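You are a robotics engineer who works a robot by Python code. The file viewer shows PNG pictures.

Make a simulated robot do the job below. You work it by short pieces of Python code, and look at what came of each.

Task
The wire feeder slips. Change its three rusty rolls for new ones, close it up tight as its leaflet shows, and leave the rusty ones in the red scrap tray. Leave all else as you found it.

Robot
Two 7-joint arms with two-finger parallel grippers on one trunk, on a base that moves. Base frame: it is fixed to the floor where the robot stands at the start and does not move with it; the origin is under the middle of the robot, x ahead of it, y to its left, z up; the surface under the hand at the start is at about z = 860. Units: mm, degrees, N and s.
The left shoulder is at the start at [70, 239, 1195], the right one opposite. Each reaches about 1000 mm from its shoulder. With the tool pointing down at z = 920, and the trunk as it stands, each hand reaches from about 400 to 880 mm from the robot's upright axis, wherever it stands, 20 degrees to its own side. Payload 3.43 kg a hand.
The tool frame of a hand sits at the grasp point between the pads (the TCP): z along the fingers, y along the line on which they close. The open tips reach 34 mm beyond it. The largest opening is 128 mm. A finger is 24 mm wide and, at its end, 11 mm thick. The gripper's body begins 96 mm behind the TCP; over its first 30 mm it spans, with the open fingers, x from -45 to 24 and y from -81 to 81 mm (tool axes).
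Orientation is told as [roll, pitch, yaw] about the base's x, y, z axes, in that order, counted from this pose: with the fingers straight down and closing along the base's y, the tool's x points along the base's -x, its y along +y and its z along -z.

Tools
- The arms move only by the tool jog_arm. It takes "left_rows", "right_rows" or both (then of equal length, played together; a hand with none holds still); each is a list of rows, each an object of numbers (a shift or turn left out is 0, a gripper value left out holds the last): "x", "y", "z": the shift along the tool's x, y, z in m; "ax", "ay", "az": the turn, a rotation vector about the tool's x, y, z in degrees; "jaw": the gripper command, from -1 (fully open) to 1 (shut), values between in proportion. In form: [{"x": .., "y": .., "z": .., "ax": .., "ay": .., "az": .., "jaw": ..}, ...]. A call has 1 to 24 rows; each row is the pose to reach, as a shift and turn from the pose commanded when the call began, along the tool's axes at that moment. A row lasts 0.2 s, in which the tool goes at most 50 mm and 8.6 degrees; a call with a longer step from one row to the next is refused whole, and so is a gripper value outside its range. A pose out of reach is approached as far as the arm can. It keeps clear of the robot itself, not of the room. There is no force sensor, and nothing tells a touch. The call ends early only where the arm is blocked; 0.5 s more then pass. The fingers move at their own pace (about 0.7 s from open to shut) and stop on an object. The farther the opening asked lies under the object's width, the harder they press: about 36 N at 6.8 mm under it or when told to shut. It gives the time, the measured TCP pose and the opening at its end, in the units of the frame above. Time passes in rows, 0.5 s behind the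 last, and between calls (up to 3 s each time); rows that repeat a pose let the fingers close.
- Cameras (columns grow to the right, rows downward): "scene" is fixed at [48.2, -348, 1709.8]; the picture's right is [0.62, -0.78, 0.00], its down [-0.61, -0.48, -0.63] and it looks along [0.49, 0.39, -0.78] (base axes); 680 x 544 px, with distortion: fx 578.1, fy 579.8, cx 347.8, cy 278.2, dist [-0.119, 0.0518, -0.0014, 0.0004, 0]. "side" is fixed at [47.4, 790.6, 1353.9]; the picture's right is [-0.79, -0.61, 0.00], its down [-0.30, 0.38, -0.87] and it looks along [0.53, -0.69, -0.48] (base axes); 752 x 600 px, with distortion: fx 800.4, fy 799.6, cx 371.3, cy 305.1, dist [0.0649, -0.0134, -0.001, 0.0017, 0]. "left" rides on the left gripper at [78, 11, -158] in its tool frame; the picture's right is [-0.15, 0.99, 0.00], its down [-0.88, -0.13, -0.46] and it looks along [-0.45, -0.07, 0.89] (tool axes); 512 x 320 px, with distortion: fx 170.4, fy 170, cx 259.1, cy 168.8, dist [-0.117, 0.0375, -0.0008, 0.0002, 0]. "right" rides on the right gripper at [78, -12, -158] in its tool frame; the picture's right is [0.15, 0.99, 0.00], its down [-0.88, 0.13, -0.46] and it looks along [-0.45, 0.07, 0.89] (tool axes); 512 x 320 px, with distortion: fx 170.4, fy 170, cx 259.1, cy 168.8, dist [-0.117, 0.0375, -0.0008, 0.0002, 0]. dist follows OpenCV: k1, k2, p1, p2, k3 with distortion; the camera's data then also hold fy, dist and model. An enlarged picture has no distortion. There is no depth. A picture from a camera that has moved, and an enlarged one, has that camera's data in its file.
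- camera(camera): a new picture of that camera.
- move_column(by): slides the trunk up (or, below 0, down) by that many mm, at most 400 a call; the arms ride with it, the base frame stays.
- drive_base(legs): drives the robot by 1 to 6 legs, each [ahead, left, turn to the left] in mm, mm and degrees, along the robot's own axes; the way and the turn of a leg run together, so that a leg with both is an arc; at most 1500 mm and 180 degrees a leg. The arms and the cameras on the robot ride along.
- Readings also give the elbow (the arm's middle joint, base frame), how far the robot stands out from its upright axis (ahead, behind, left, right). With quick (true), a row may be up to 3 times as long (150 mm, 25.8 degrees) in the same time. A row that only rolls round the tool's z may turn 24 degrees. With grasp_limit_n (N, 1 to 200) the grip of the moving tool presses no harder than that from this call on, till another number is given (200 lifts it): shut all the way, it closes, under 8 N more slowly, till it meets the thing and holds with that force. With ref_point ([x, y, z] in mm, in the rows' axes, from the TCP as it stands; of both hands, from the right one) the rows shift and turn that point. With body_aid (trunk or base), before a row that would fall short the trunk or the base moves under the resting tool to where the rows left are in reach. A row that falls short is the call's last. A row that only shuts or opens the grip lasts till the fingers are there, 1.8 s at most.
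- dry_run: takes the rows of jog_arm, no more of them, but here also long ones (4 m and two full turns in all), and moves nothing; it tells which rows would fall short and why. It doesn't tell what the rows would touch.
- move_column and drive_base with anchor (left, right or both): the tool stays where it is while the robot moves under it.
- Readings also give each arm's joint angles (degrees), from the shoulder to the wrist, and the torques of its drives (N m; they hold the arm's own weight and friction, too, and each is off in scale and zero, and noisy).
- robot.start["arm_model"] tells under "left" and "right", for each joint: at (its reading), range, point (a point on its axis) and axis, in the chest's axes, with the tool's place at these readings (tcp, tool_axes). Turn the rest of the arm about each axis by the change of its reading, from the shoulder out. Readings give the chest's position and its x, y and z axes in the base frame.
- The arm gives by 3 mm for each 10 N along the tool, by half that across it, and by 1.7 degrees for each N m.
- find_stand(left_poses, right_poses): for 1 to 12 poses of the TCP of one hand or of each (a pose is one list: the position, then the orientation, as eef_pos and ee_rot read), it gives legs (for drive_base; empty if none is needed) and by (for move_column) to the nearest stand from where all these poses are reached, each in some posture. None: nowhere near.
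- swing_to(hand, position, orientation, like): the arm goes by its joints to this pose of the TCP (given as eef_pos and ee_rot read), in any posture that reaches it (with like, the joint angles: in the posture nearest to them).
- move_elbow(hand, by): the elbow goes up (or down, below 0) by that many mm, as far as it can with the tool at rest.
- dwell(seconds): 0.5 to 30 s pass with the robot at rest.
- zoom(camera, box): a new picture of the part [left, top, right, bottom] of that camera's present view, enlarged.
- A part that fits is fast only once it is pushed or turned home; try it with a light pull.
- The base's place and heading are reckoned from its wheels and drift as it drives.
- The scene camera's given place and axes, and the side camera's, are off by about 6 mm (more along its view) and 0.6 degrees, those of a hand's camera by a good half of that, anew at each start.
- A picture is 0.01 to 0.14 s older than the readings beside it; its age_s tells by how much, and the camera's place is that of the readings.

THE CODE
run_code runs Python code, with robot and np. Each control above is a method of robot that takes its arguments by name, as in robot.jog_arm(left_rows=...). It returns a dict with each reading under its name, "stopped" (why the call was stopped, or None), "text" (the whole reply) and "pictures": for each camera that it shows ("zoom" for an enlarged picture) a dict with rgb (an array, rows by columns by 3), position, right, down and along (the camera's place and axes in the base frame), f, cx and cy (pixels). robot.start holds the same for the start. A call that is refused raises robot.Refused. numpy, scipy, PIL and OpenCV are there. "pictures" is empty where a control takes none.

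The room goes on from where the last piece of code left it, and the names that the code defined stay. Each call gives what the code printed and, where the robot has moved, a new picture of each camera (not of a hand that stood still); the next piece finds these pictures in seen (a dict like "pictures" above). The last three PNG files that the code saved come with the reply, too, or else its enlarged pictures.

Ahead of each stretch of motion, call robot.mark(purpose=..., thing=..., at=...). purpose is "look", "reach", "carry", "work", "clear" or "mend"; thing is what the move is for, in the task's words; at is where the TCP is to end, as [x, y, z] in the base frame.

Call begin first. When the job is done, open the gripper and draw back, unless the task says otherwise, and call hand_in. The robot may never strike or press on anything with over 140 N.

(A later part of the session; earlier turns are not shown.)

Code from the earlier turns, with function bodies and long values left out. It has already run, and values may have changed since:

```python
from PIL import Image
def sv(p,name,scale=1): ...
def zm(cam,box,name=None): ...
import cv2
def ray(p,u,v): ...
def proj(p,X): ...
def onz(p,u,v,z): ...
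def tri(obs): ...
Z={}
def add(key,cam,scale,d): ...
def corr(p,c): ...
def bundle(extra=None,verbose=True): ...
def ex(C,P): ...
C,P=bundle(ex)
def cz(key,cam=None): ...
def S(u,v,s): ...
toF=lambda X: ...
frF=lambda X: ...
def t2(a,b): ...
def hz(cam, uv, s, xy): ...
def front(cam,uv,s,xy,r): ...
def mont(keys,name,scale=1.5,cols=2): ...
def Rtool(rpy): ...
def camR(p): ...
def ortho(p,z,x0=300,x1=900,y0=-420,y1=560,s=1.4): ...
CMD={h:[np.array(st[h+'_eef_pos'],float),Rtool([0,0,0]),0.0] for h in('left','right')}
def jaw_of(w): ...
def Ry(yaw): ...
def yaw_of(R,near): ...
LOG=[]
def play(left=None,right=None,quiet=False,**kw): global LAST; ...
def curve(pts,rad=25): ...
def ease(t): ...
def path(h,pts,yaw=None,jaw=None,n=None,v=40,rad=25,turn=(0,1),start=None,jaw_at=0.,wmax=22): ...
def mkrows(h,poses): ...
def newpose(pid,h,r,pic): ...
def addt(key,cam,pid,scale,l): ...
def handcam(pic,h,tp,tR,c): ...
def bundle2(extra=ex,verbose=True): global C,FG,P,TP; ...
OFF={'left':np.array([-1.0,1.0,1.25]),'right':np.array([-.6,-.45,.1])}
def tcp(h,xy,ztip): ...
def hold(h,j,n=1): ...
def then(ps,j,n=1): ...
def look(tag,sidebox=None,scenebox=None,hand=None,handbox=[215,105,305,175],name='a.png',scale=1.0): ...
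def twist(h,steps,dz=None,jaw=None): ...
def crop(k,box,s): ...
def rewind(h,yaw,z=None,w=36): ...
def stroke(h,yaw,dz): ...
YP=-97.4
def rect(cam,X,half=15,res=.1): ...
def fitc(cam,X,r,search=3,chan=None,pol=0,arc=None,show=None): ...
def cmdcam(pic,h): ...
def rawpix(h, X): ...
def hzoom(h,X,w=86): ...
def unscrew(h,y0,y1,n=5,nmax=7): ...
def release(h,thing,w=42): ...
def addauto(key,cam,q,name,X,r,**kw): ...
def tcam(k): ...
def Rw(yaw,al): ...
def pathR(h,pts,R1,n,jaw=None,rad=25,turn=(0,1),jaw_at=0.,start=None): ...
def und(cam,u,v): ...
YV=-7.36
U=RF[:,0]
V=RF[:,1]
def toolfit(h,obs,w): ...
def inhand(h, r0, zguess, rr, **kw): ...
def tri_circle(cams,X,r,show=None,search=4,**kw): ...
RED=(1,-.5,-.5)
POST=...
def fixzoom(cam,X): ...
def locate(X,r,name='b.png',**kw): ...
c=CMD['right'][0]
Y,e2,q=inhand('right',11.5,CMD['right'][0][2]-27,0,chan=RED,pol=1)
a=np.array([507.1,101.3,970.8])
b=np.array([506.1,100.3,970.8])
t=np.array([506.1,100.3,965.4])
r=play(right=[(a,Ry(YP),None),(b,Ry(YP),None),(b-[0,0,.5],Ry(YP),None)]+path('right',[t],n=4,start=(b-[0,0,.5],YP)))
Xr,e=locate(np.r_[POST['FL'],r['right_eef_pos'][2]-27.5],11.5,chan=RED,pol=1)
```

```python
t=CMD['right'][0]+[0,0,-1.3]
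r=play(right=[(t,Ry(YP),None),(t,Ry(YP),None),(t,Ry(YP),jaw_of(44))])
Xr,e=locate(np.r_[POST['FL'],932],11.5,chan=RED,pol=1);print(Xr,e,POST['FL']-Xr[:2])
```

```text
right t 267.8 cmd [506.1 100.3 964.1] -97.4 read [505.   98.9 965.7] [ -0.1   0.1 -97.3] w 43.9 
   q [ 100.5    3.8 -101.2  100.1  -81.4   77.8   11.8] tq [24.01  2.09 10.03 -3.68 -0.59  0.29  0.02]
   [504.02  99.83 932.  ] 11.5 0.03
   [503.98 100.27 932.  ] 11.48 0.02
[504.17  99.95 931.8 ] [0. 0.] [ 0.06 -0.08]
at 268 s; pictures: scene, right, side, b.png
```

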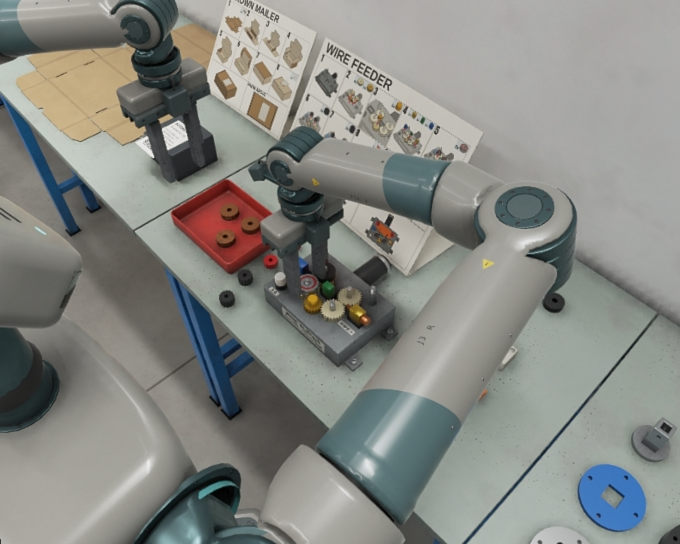

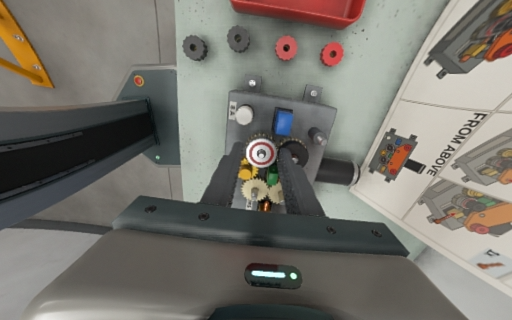

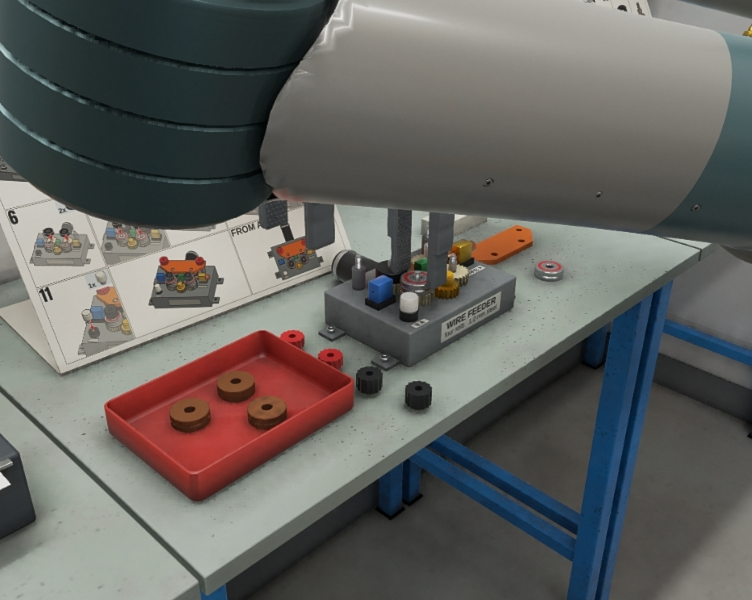

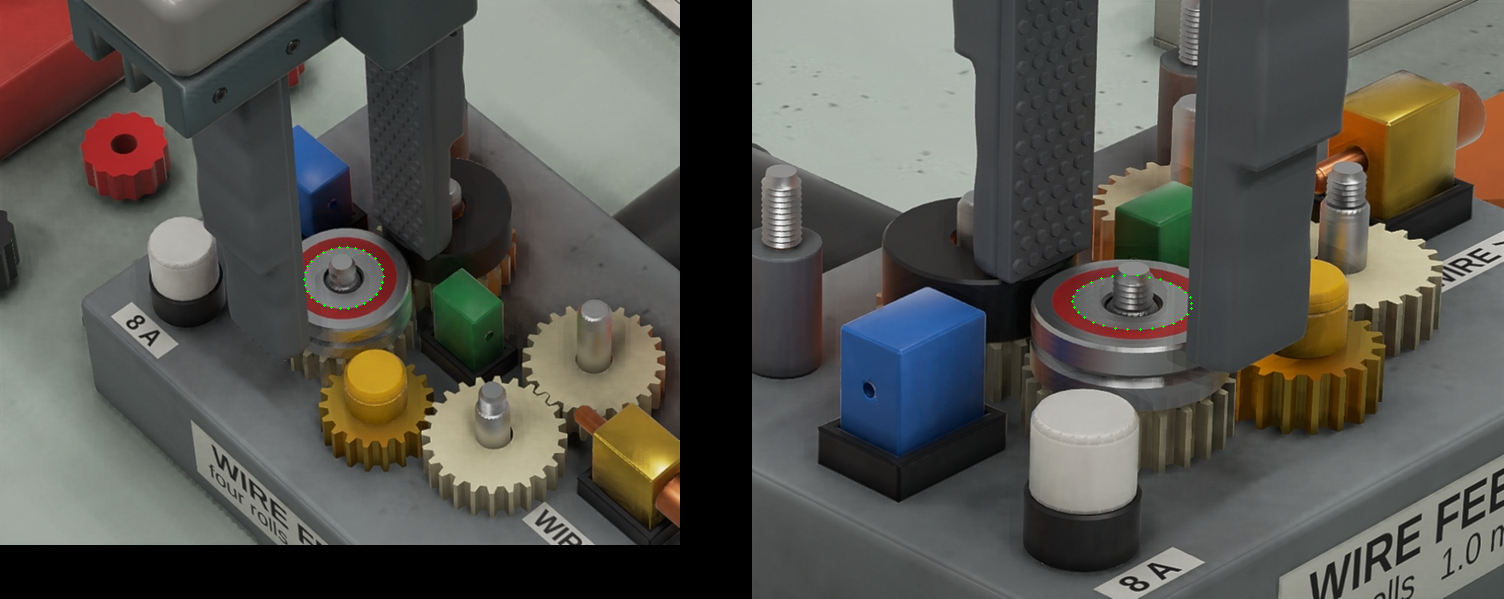

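```python
c=CMD['right'][0];OFF['right']=np.array([-1.5,-1.2,.9])
g=tcp('right',P['n1']+1.5*V,863.8)
robot.mark(purpose='reach',thing='second new grooved roll',at=g.tolist())
r=play(right=path('right',[[c[0],c[1],1010],[g[0],g[1],1010],g+[0,0,20]],jaw=jaw_of(52),jaw_at=.3,n=14,rad=35))
X=P['n1']-OFF['right'];q=hzoom('right',X);Y,rm,e=fitc(q,X,11.5,chan=RED,pol=1,search=4);print(X,Y,rm,e)
assert e<.1 and np.linalg.norm(Y-X)<4
g=np.r_[(Y+1.5*V)[:2],g[2]]
r=play(right=then(path('right',[g+[0,0,12],g],n=4,rad=5),1))
assert 35<r['right_grip_width']<41
t=tcp('right',POST['FR']+1.5*V[:2],938.8+2.5+4)
robot.mark(purpose='carry',thing='second new grooved roll, to the front right post',at=(t-[0,0,23]).tolist())
r=play(right=path('right',[[g[0],g[1],1005],[t[0],t[1],1005],t+[0,0,4]],n=14,rad=35)+[(t+[0,0,1.5],Ry(YP),None),(t,Ry(YP),None)])
Xr,e=locate(np.r_[POST['FR'],955.3],11.5,chan=RED,pol=1);print(Xr,e,POST['FR']-Xr[:2])
```

```text
right t 271.0 cmd [ 447.26 -128.73  916.9 ] -97.4 read [ 444.7 -131.8  917.5] [ -0.1   0.  -97.4] w 52.1 
   q [  98.2   35.  -107.2  130.5  -93.1   76.2   12.2] tq [20.67 -0.81  9.8  -1.02 -0.21 -0.12  0.02]
[ 447.07 -130.21  872.84] [ 447.73 -129.55  872.84] 11.49 0.02
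right t 272.7 cmd [ 447.93 -128.07  896.9 ] -97.4 read [ 445.4 -129.   897.5] [ -0.1   0.  -97.4] w 38.1 
   q [  96.    34.5 -108.1  129.7  -95.8   75.5   12.6] tq [20.3  -1.38  9.86 -1.32 -0.2  -0.07 -0.06]
right t 276.6 cmd [497.26  39.29 978.4 ] -97.4 read [496.3  38.5 979.8] [ -0.1   0.  -97.4] w 38.0 
   q [ 102.2   11.9 -100.6  108.7  -81.2   78.6   12.3] tq [24.7   1.19 11.56 -2.56 -0.21 -0.11  0.  ]
   [495.09  35.46 955.3 ] 11.48 0.03
   [494.63  37.11 955.3 ] 11.53 0.04
[495.45  35.79 954.62] [0. 0.] [0.12 0.81]
at 277 s; pictures: scene, right, side, b.png
```

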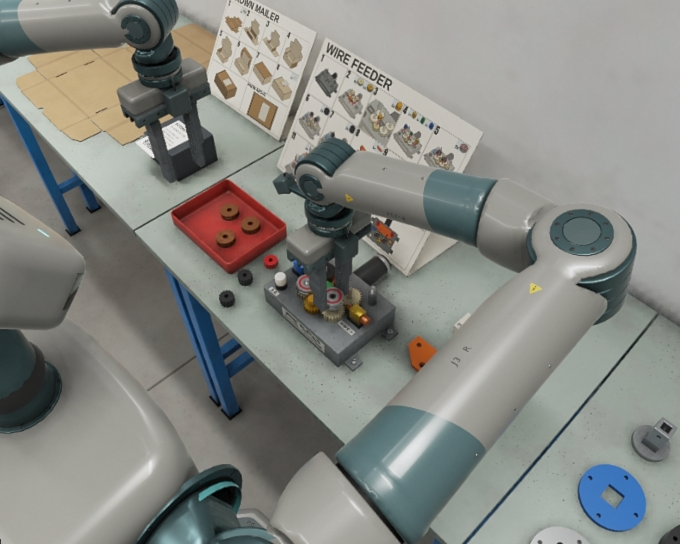

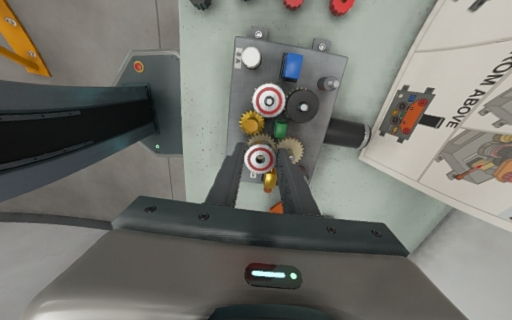

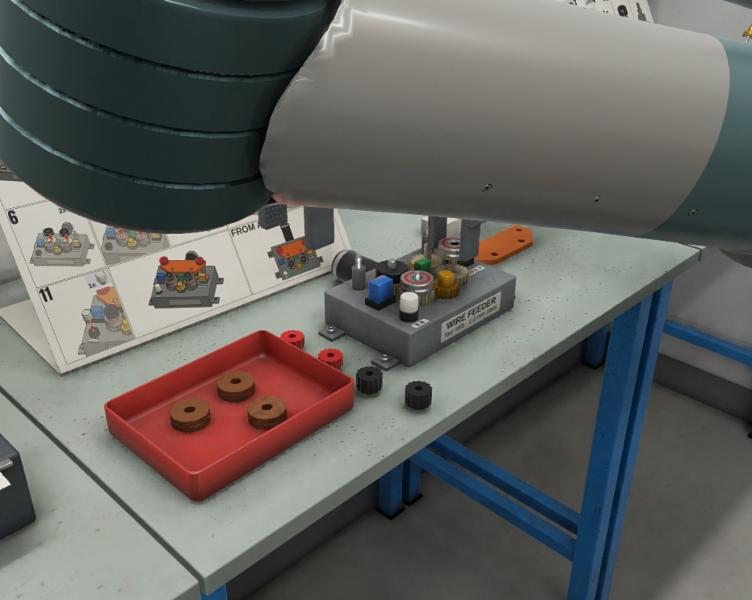

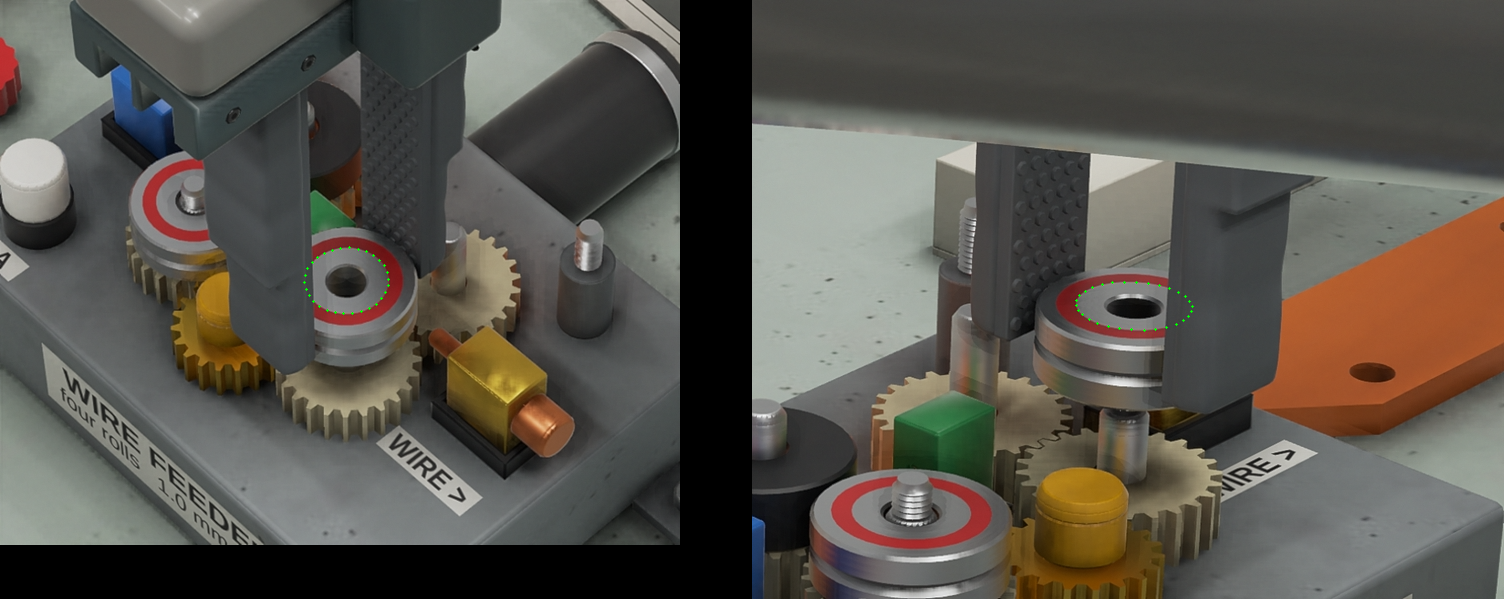

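```python
t=CMD['right'][0]+[.1,.6,-7.6]
r=play(right=path('right',[t],n=3))
Xr,e=locate(np.r_[POST['FR'],947],11.5,chan=RED,pol=1,name=None);d=POST['FR']-Xr[:2];print(Xr,e,d)
a=CMD['right'][0]+np.r_[.8*d,-.6];b=a+[0,0,-5.5]
r=play(right=[(a,Ry(YP),None)]+path('right',[b],n=3,start=(a,YP)))
Xr,e=locate(np.r_[POST['FR'],r['right_eef_pos'][2]-24.5],11.5,chan=RED,pol=1,name=None);d=POST['FR']-Xr[:2];print(Xr,e,d)
if Xr[2]<943:
    t=CMD['right'][0]+[0,0,931.8-Xr[2]-1.0]
    r=play(right=path('right',[t],n=4))
Xr,e=locate(np.r_[POST['FR'],r['right_eef_pos'][2]-24.5],11.5,chan=RED,pol=1);print(Xr,e,POST['FR']-Xr[:2])
```

```text
right t 277.5 cmd [497.36  39.89 970.8 ] -97.4 read [495.2  38.4 972.8] [ -0.1   0.  -97.4] w 38.0 
   q [ 101.6   11.7 -101.   108.6  -81.9   78.2   12.4] tq [24.14  0.21 11.21 -2.76 -0.23 -0.11  0.03]
   [496.3   36.58 947.  ] 11.51 0.02
   [496.89  34.15 947.  ] 11.53 0.05
[495.73  36.07 948.02] [0. 0.] [-0.16  0.53]
right t 278.6 cmd [497.23  40.32 964.7 ] -97.4 read [495.6  40.3 966.6] [  0.    0.  -97.4] w 38.0 
   q [ 101.1   11.6 -101.4  108.8  -82.6   77.9   12.7] tq [23.73  0.89 11.15 -1.98  0.03 -0.13  0.01]
   [495.09  36.48 942.1 ] 11.51 0.02
   [495.06  36.96 942.1 ] 11.51 0.03
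[495.25  36.6  941.89] [0. 0.] [0.32 0.  ]
right t 279.7 cmd [497.23  40.32 953.61] -97.4 read [495.   39.1 957. ] [ -0.1   0.  -97.4] w 38.0 
   q [ 100.3   11.5 -102.   108.6  -83.6   77.4   12.8] tq [22.63  1.16 10.19 -2.86 -0.39 -0.02 -0.07]
   [494.9   36.28 932.5 ] 11.48 0.03
   [494.71  38.03 932.5 ] 11.34 0.07
[495.44  36.7  931.72] [0.1 0.1] [ 0.13 -0.1 ]
at 280 s; pictures: scene, right, side, b.png
```

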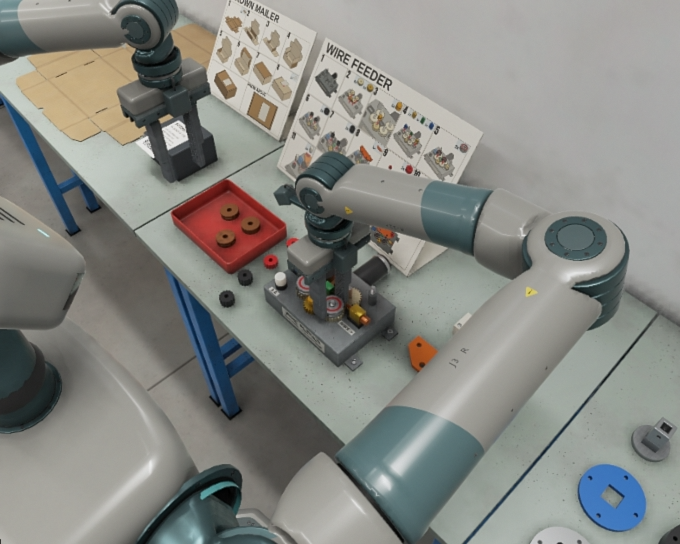

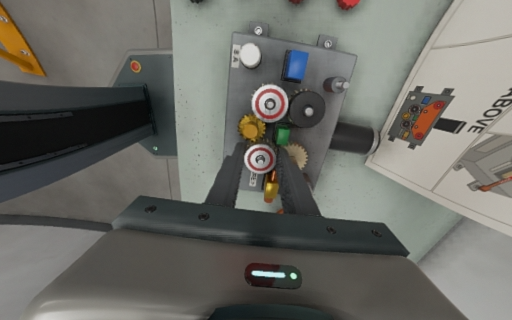

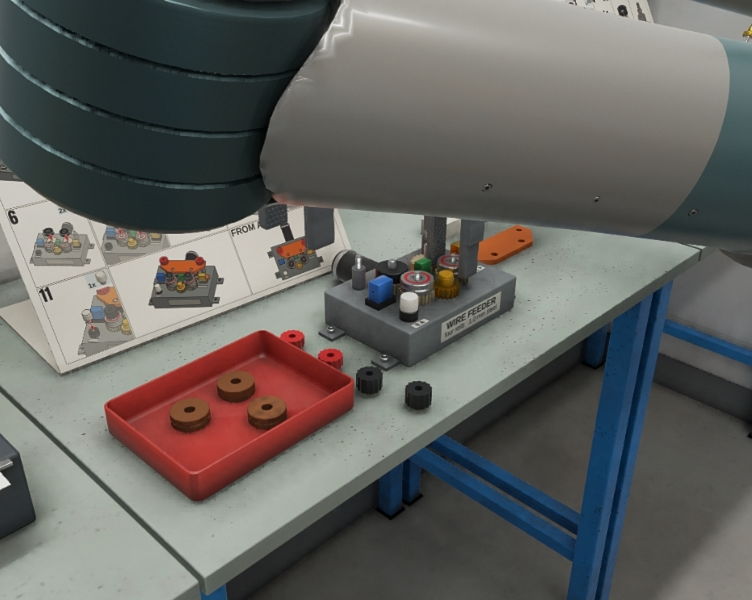

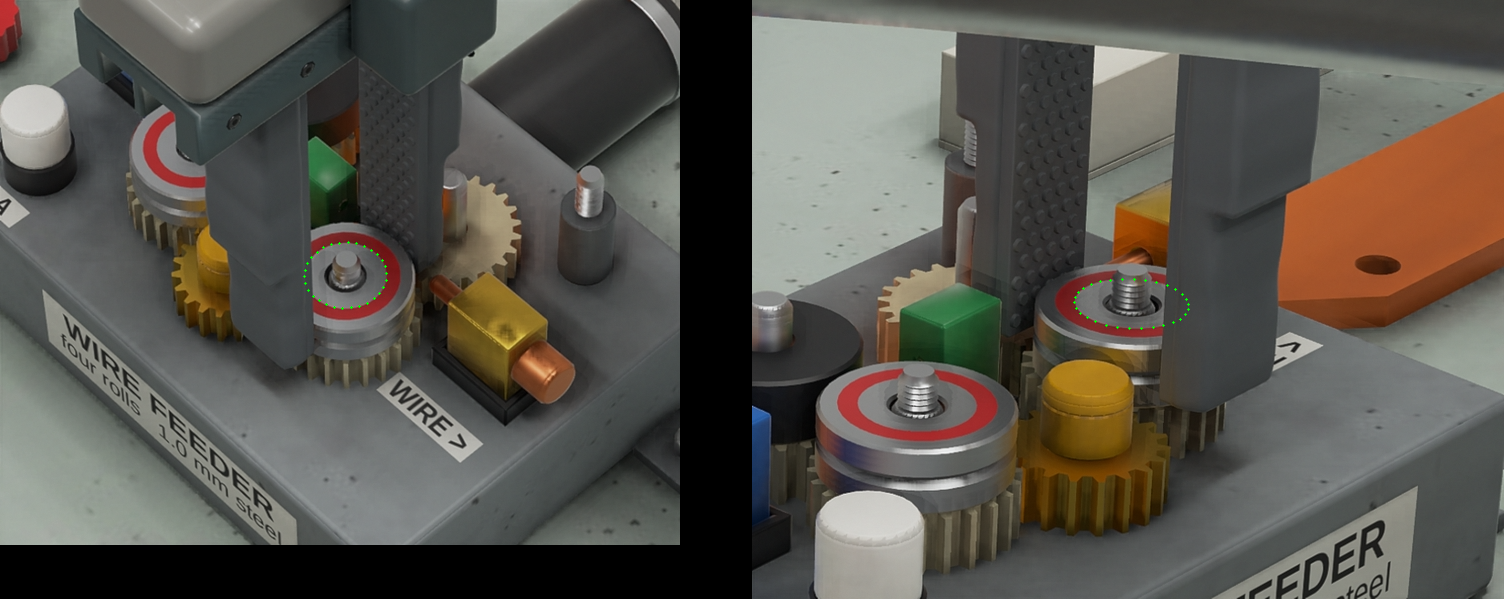

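```python
release('right','second new grooved roll',w=43.5);c=CMD['right'][0]
g=tcp('right',P['n3']+2.5*U,864.3)
ps=path('right',[[c[0],c[1],1015],[g[0],g[1],1000],g+[0,0,20]],yaw=YV,jaw=jaw_of(52),jaw_at=.3,n=19,rad=35,turn=(.2,1))
d=robot.dry_run(right_rows=mkrows('right',ps+[(g,Ry(YV),None)]))['text'];print(d)
# clearance of the hand's body from the leaflet's right edge
for p,R,j in ps[6:16:2]: print(toF(p),round(yaw_of(R,-50)))
```

```text
every row is in reach
[ 103.29 -103.33 1010.42] -78
[ 162.02 -146.54 1007.79] -67
[ 221.72 -190.46 1005.11] -55
[ 278.49 -232.23 1002.57] -43
[ 327.06 -267.96  993.45] -31
at 280 s; pictures: scene, right, side
```

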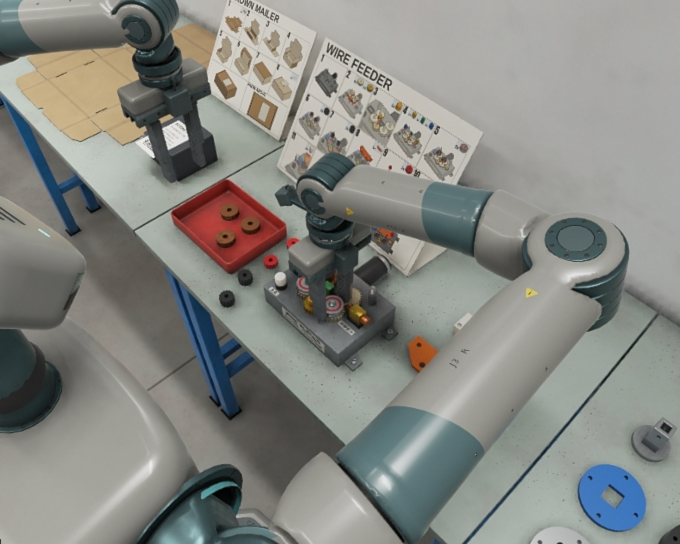

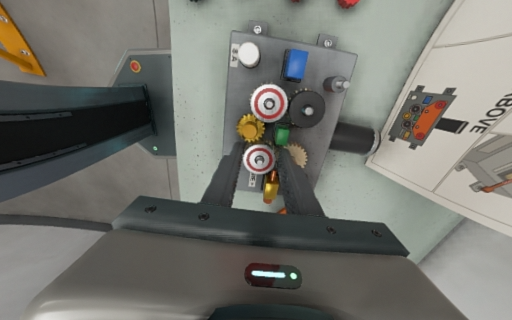

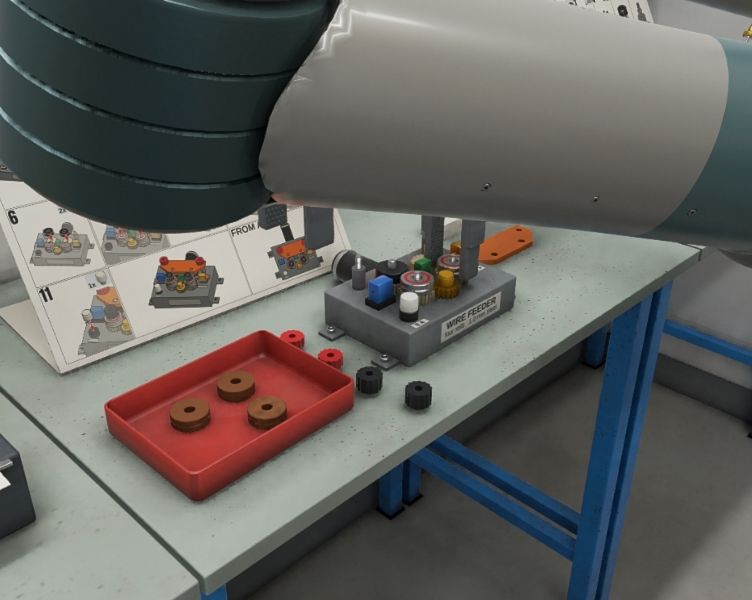

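```python
robot.mark(purpose='reach',thing='new black roll',at=g.tolist())
r=play(right=ps)
sh=[];X=P['n3']-OFF['right'];q=hzoom('right',X);Y,rm,e=fitc(q,X,5.5,search=5,show=sh);print(X,Y,rm,e);print(fitc(q,Y,19.4,show=sh,arc=(-100,100)))
mont([q]+sh,'a.png',1,3)
```

```text
right t 284.8 cmd [ 797.71 -246.86  917.4 ] -7.4 read [ 797.  -248.6  919.7] [ 0.2  0.  -7.3] w 52.0 
   q [  89.9   22.4  -97.4   49.7  -85.1   83.9 -145.7] tq [29.93 -0.03  9.21 -1.69 -0.2  -0.08 -0.04]
[ 795.23 -246.54  872.9 ] [ 793.99 -248.15  872.9 ] 5.97 0.02
(array([ 793.64, -248.16,  872.9 ]), np.float64(19.37), 0.06)
at 285 s; pictures: scene, right, side, a.png
```

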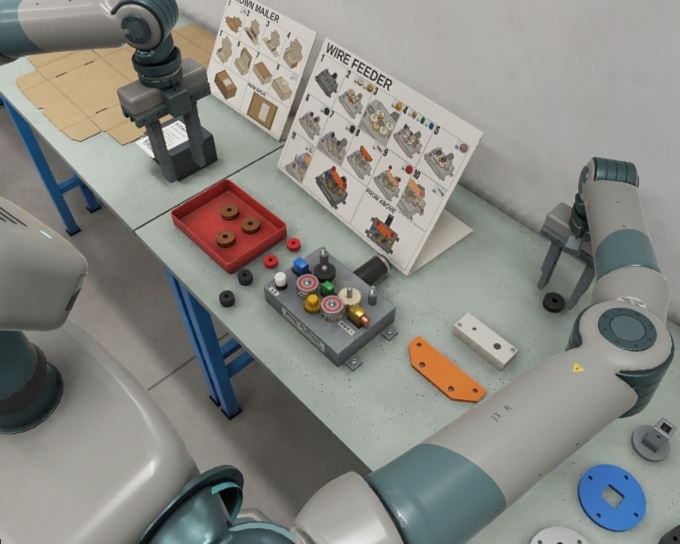

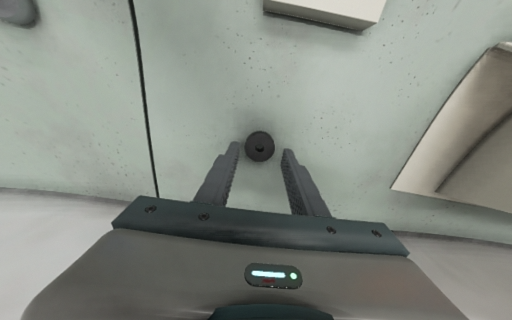

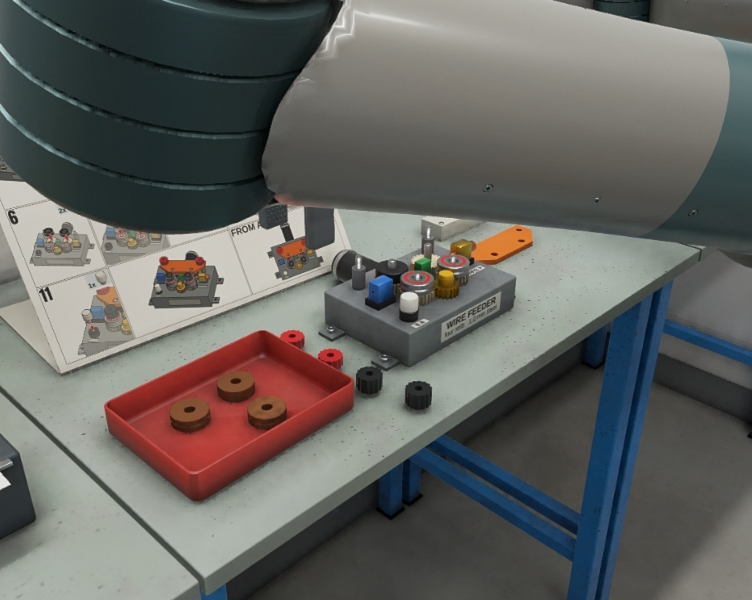

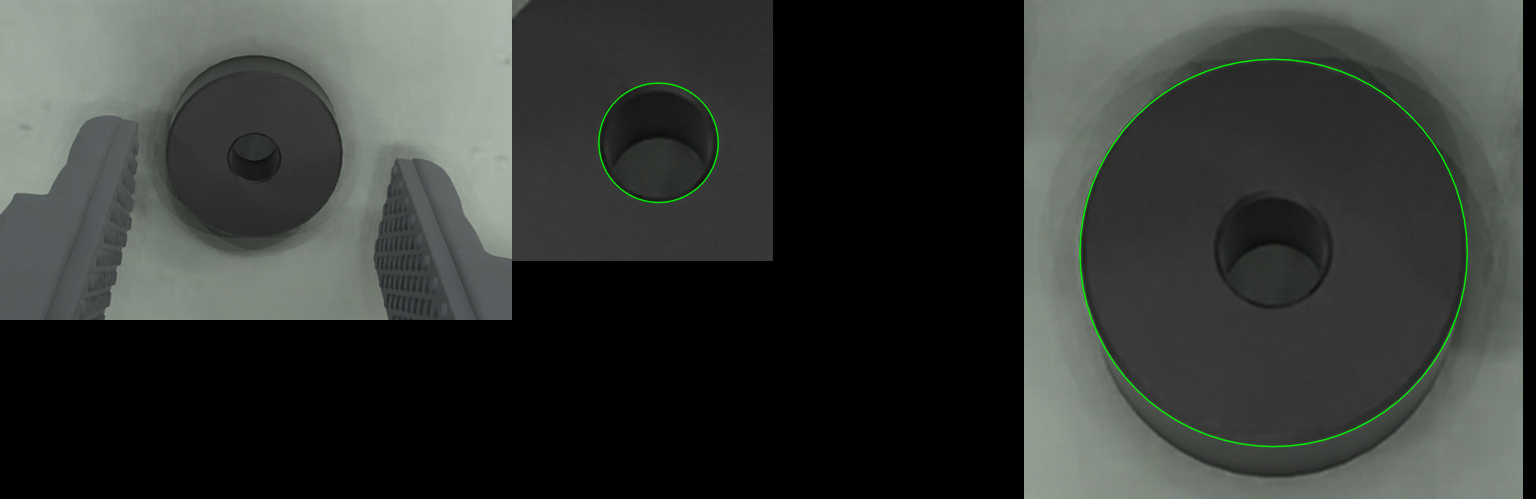

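```python
g=np.r_[(Y+2.7*U)[:2],897.0]
r=play(right=then(path('right',[g+[0,0,12],g],n=4,rad=5),1))
assert 35<r['right_grip_width']<41
t=tcp('right',POST['RR']+2.5*U[:2],940.3+2.5+4)
robot.mark(purpose='carry',thing='new black roll, to the rear right pin',at=(t-[0,0,25]).tolist())
r=play(right=path('right',[[g[0],g[1],1000],[t[0],t[1],1015],t+[0,0,4]],n=18,rad=30)+[(t+[0,0,1.5],Ry(YV),None),(t,Ry(YV),None)])
Xr,e=locate(np.r_[POST['RR'],955.8],5.9,search=3);print(Xr,e,POST['RR']-Xr[:2])
```

```text
right t 287.7 cmd [ 796.67 -248.49  897.  ] -7.4 read [ 794.6 -249.3  897.8] [ 0.2  0.  -7.3] w 38.1 
   q [  88.3   22.5  -97.6   49.6  -85.7   82.4 -145.8] tq [30.61  0.15  8.69 -1.87 -0.14  0.05  0.  ]
right t 292.3 cmd [539.33  32.28 979.9 ] -7.4 read [537.1  32.3 980.3] [ 0.  -0.1 -7.5] w 0.0 
   q [ 98.8  12.9 -97.  102.2 -82.9  83.3 -84.2] tq [24.59  0.65 11.53 -2.25 -0.23 -0.07  0.02]
   [533.76  33.06 955.8 ] 5.88 0.16
   [532.95  28.83 955.8 ] 5.83 0.31
[531.72  31.76 957.69] [0.7 0.7] [ 3.63 -0.36]
at 292 s; pictures: scene, right, side, b.png
```

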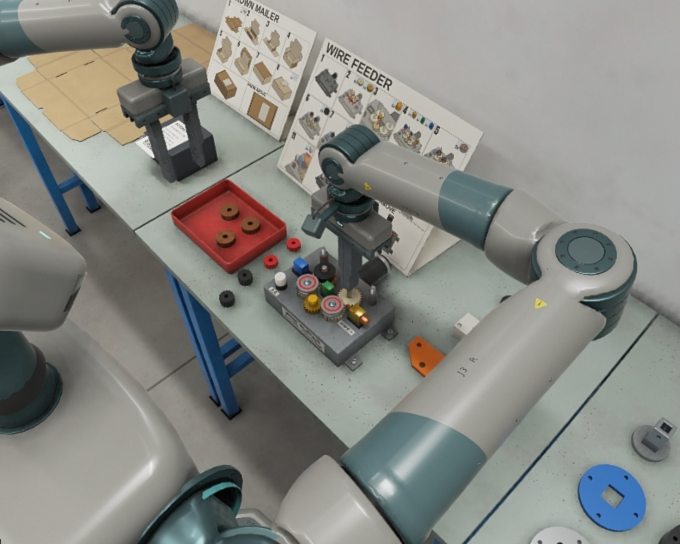

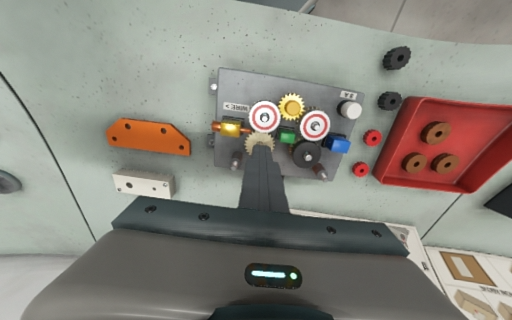

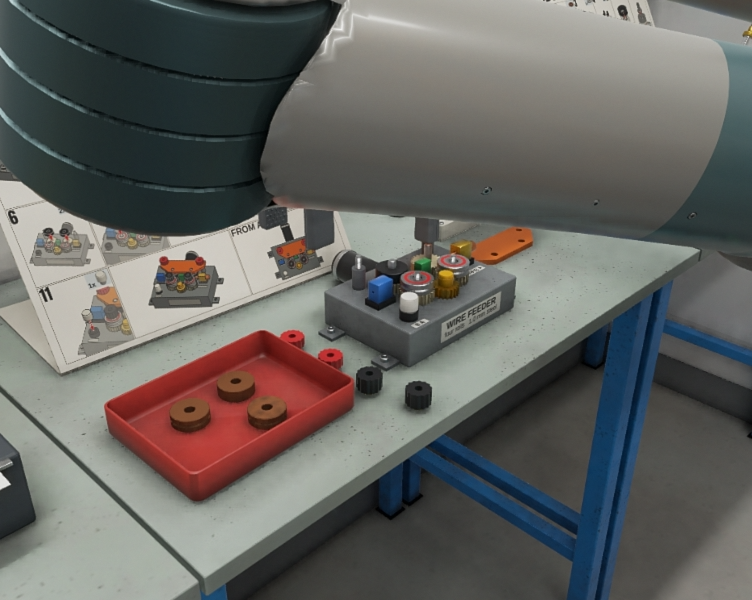

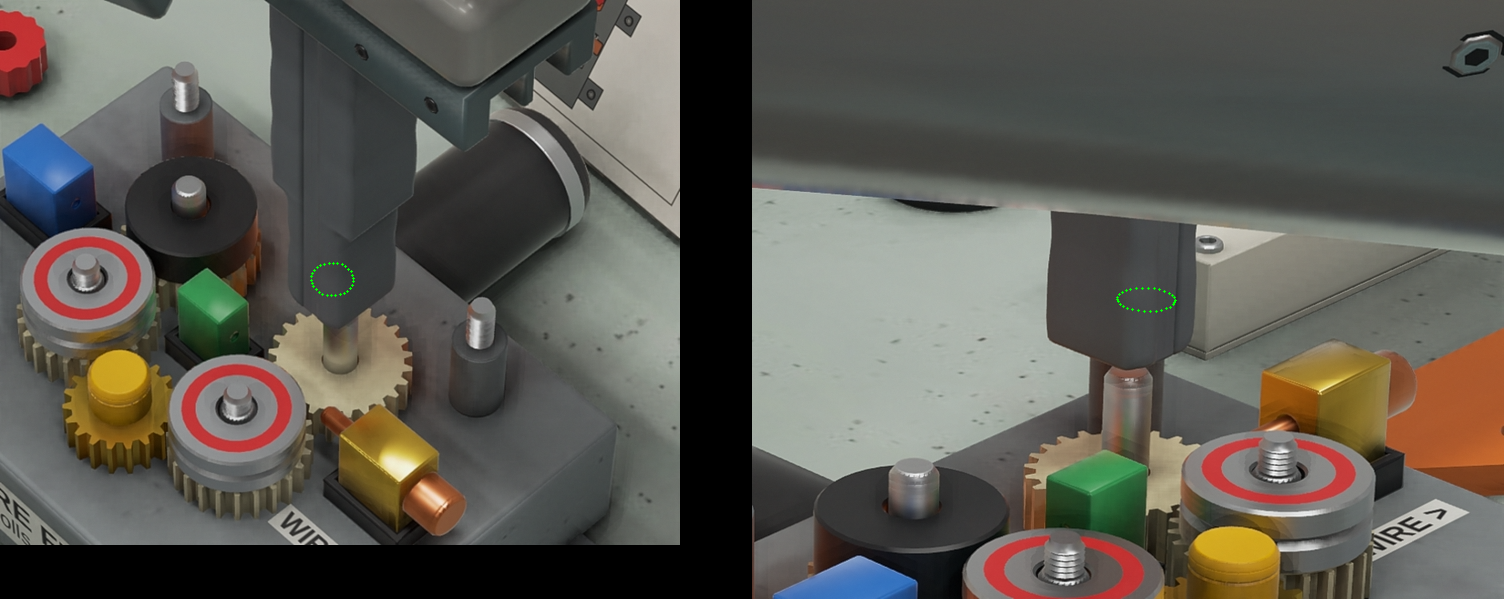

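```python
Z['side_n']=zm('side',[330,160,470,270]);Z['scene_n']=zm('scene',[420,220,680,430]);Z['right_n']=zm('right',[0,120,200,300]);Z['left_n']=zm('left',[200,130,400,260])
mont(['side_n','scene_n','right_n','left_n'],'a.png',1.)
q=cz('side_n');print(proj(q,[P['n3']-[0,0,13]+19.5*np.array([-.6,.8,0])]))
print(LOG[-2][3]['text'])
```

```text
[[331.68 205.85]]
time: 287.7
left_eef_pos: [470.2, 335.4, 1112.2]
left_ee_rot: [-0.1, 0.1, -97.4]
left_grip_width: 48.4
left_joint angles: [118.2, 62.8, -98.2, 122.0, 109.7, -97.6, -37.8]
left_joint torques: [13.93, -7.78, 6.87, -3.97, 0.09, 0.01, 0.15]
left_elbow: [266.8, 606.9, 1296.1]
right_eef_pos: [794.6, -249.3, 897.8]
right_ee_rot: [0.2, 0.0, -7.3]
right_grip_width: 38.1
right_joint angles: [88.3, 22.5, -97.6, 49.6, -85.7, 82.4, -145.8]
right_joint torques: [30.61, 0.15, 8.69, -1.87, -0.14, 0.05, 0.0]
right_elbow: [479.6, -372.5, 1177.2]
right joints allow a turn about the tool's z of: [320.0, -20.0]
trunk travel left (down, up): [-675.0, 265.0]
robot x, y, heading: [0.9, 1.9, 0.0]
stands out: [848.0, 299.0, 681.0, 448.0]
chest position: [5.6, 1.5, 1194.2]
chest axes: [[1.0, 0.0, -0.0044], [0.0, 1.0, -0.0008], [0.0044, 0.0008, 1.0]]
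at 292 s; pictures: a.png
```

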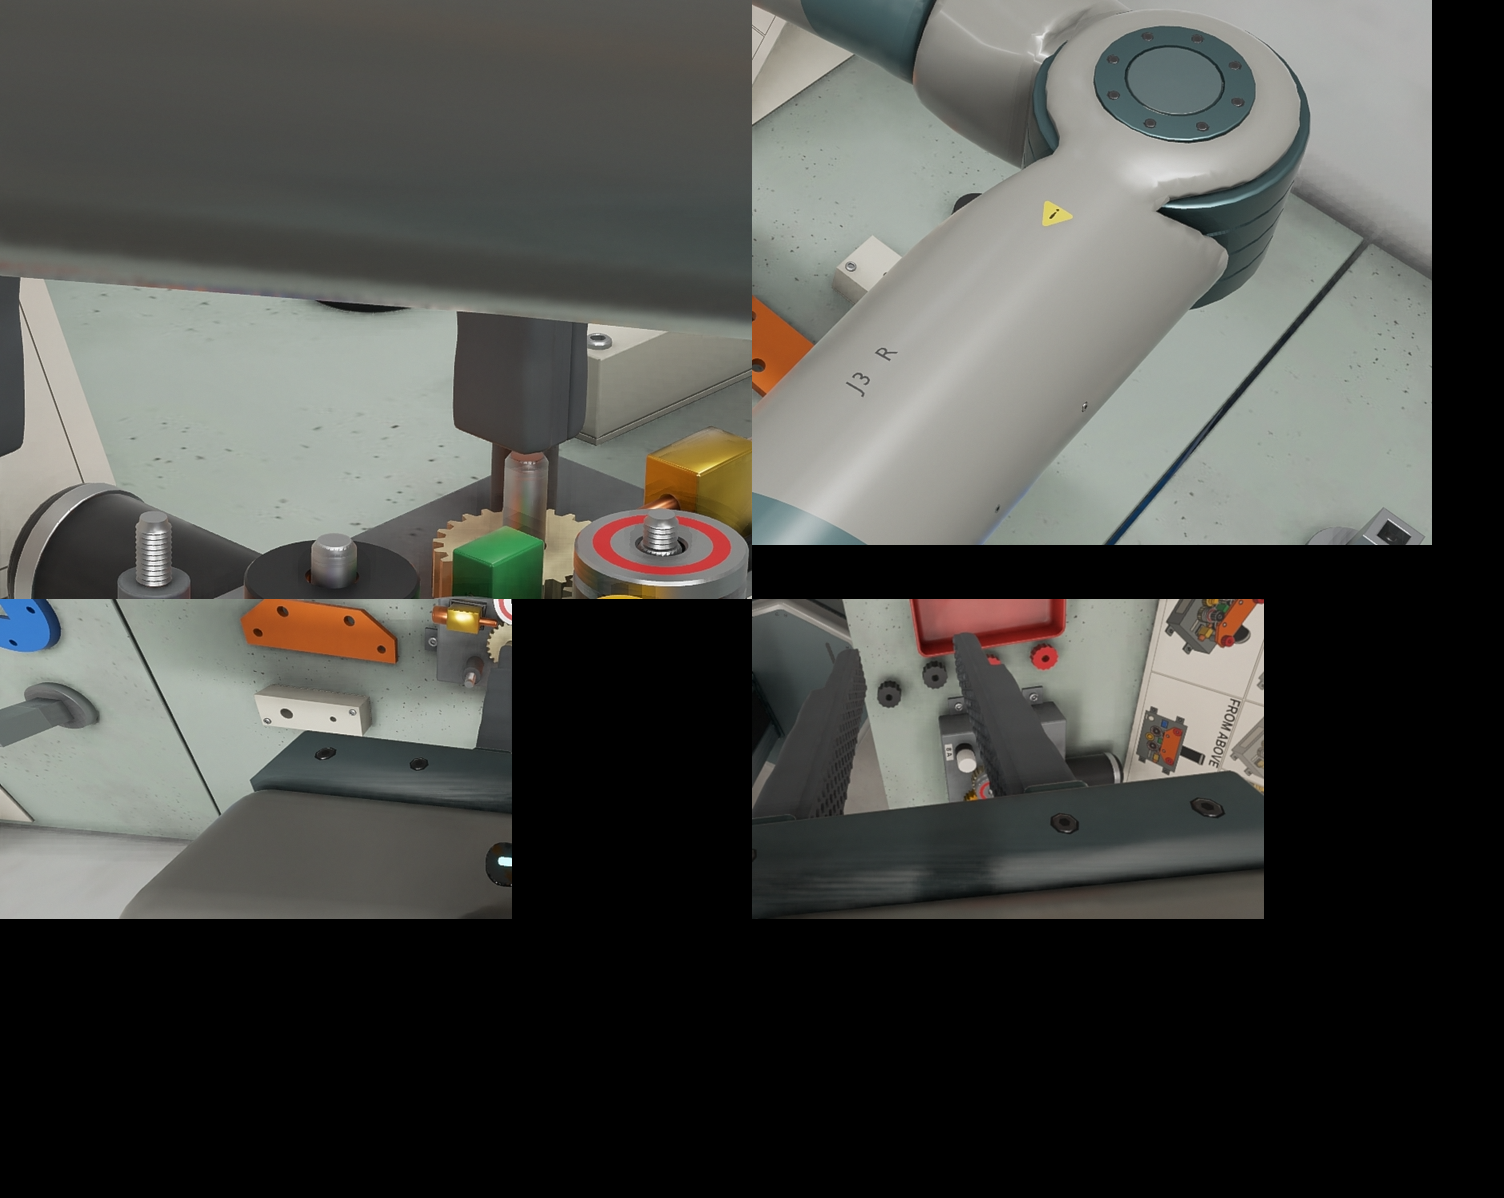

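```python
a=onz(cz('side_n'),372,313,860.3);o,d=ray(cz('side_n'),372,313);dd=d[:2]/np.linalg.norm(d[:2]);cn=a[:2]+19.5*dd;print(a,cn)
print(onz(cz('scene_n'),205,205,873),onz(cz('scene_n'),222,194,873))
Z['scene_n2']=zm('scene',[460,260,560,340]);q=cz('scene_n2');im=q['rgb'].copy()
an=np.radians(np.arange(0,360,6))
for z in(860.3,873.3):
    for u,v in proj(q,np.c_[cn[0]+19.5*np.cos(an),cn[1]+19.5*np.sin(an),z+0*an]): cv2.circle(im,(int(u),int(v)),1,(0,255,0),-1)
Image.fromarray(im).save('a.png')
```

```text
[ 722.77 -171.18  860.3 ] [ 734.03 -187.11]
[ 731.65 -169.8   873.  ] [ 748.69 -174.52  873.  ]
at 292 s; pictures: a.png
```

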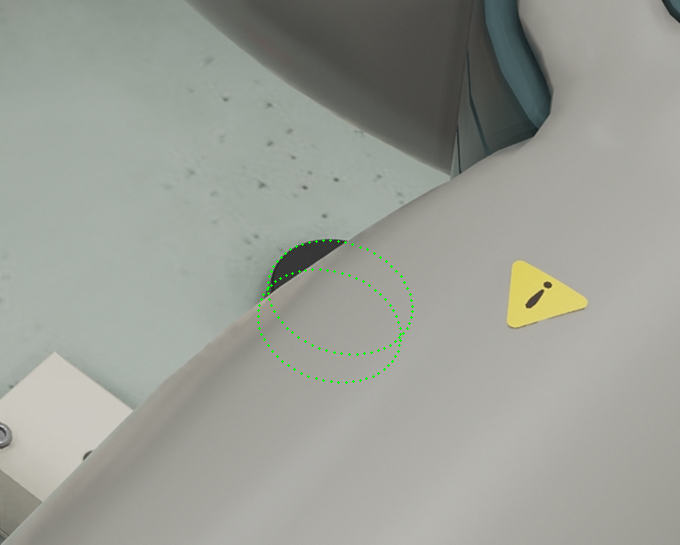

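```python
c=CMD['right'][0];n3=np.r_[cn,873.4]
g=tcp('right',n3+2.0*U,863.0)
ps=path('right',[[c[0],c[1],1012],[g[0],g[1],1000],g+[0,0,22]],jaw=jaw_of(54),jaw_at=.2,n=14,rad=30)
d=robot.dry_run(right_rows=mkrows('right',ps+[(g,Ry(YV),None)]))['text'];print(d)
robot.mark(purpose='mend',thing='new black roll that slipped out',at=g.tolist())
r=play(right=ps)
sh=[];X=n3-OFF['right'];q=hzoom('right',X);Y,rm,e=fitc(q,X,5.9,search=5,show=sh);print(X,Y,rm,e);print(fitc(q,Y,19.4,show=sh,arc=(-100,100)))
mont([q]+sh,'a.png',1,3)
```

```text
every row is in reach
right t 295.6 cmd [ 737.51 -186.16  918.1 ] -7.4 read [ 735.1 -187.1  919.3] [-0.1  0.  -7.5] w 53.9 
   q [  90.4   26.   -98.4   70.7  -87.1   82.2 -128.2] tq [28.38 -0.55 10.53 -1.61 -0.2  -0.08  0.02]
[ 735.53 -185.91  872.5 ] [ 737.23 -186.99  872.5 ] 5.58 0.07
(array([ 737.36, -186.99,  872.5 ]), np.float64(19.45), 0.06)
at 296 s; pictures: scene, right, side, a.png
```

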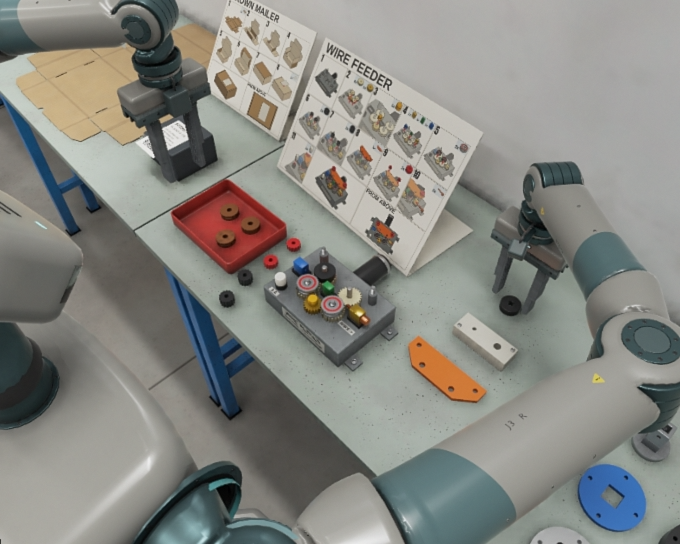

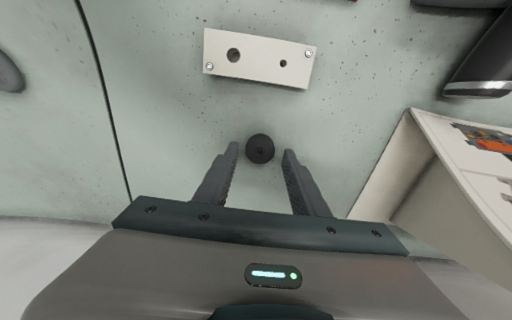

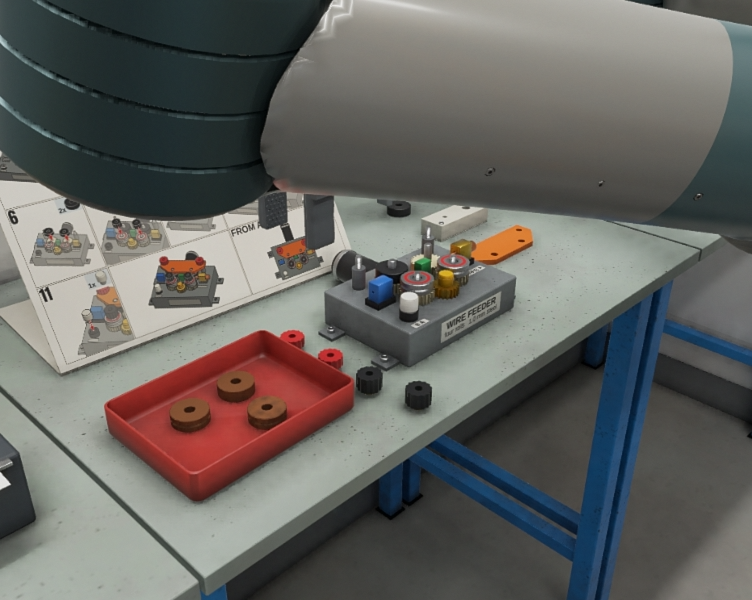

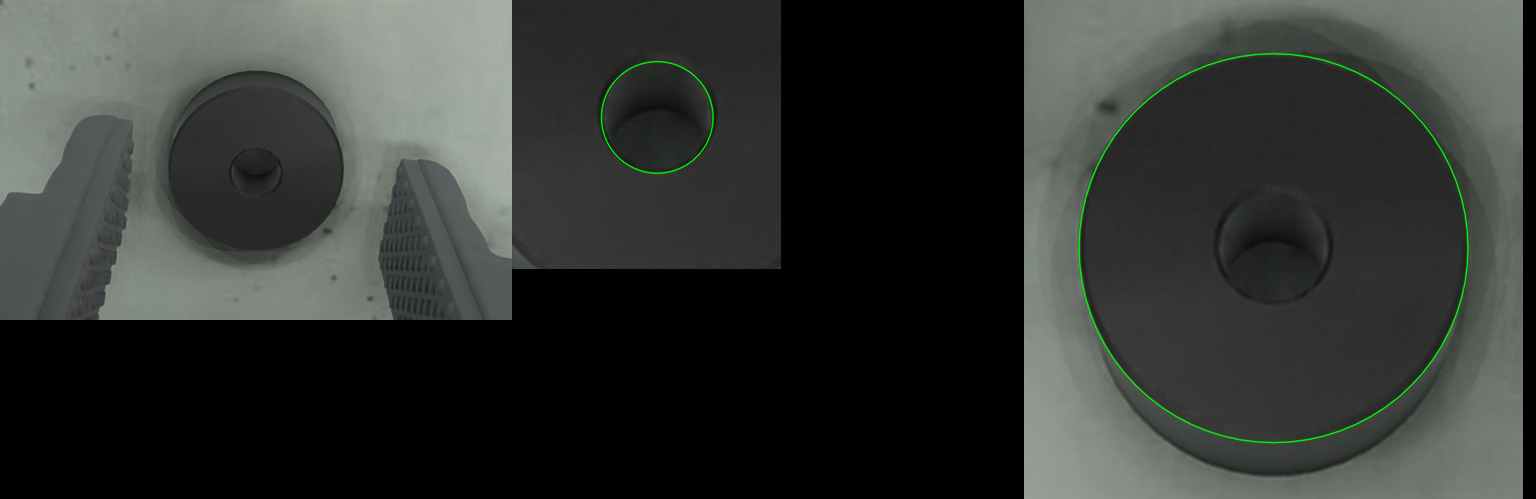

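```python
g=np.r_[(Y+2.0*U)[:2],895.6]
r=play(right=then(path('right',[g+[0,0,12],g],n=5,rad=5),1))
robot.mark(purpose='carry',thing='new black roll',at=(g+[0,0,40]).tolist())
r=play(right=path('right',[g+[0,0,40]],n=5))
sh=[];X=CMD['right'][0]+[0,0,-23.5]-2*U;q=hzoom('right',X);Yh,rm,e=fitc(q,X,5.7,search=3,show=sh);print(X,Yh,rm,e);print(fitc(q,Yh,19.4,show=sh,arc=(-60,60)))
Z['scene_n3']=zm('scene',[455,235,565,325]);mont([q,'scene_n3'],'a.png',1.2)
```

```text
right t 297.3 cmd [ 739.21 -187.24  895.6 ] -7.4 read [ 737.6 -187.   897.4] [-0.1 -0.1 -7.5] w 38.3 
   q [  88.7   25.5  -98.8   69.6  -88.1   80.6 -128.7] tq [26.94  0.03  9.77 -1.04  0.05  0.17  0.02]
right t 298.8 cmd [ 739.21 -187.24  935.6 ] -7.4 read [ 738.3 -187.6  935.7] [-0.1  0.  -7.5] w 38.3 
   q [  91.5   25.9  -97.6   70.2  -86.6   83.8 -128.6] tq [29.82 -0.95 11.24 -2.19 -0.05  0.11 -0.06]
[ 737.23 -186.99  912.1 ] [ 736.5  -186.98  912.1 ] 5.41 0.02
(array([ 736.44, -186.97,  912.1 ]), np.float64(19.4), 0.02)
at 299 s; pictures: scene, right, side, a.png
```

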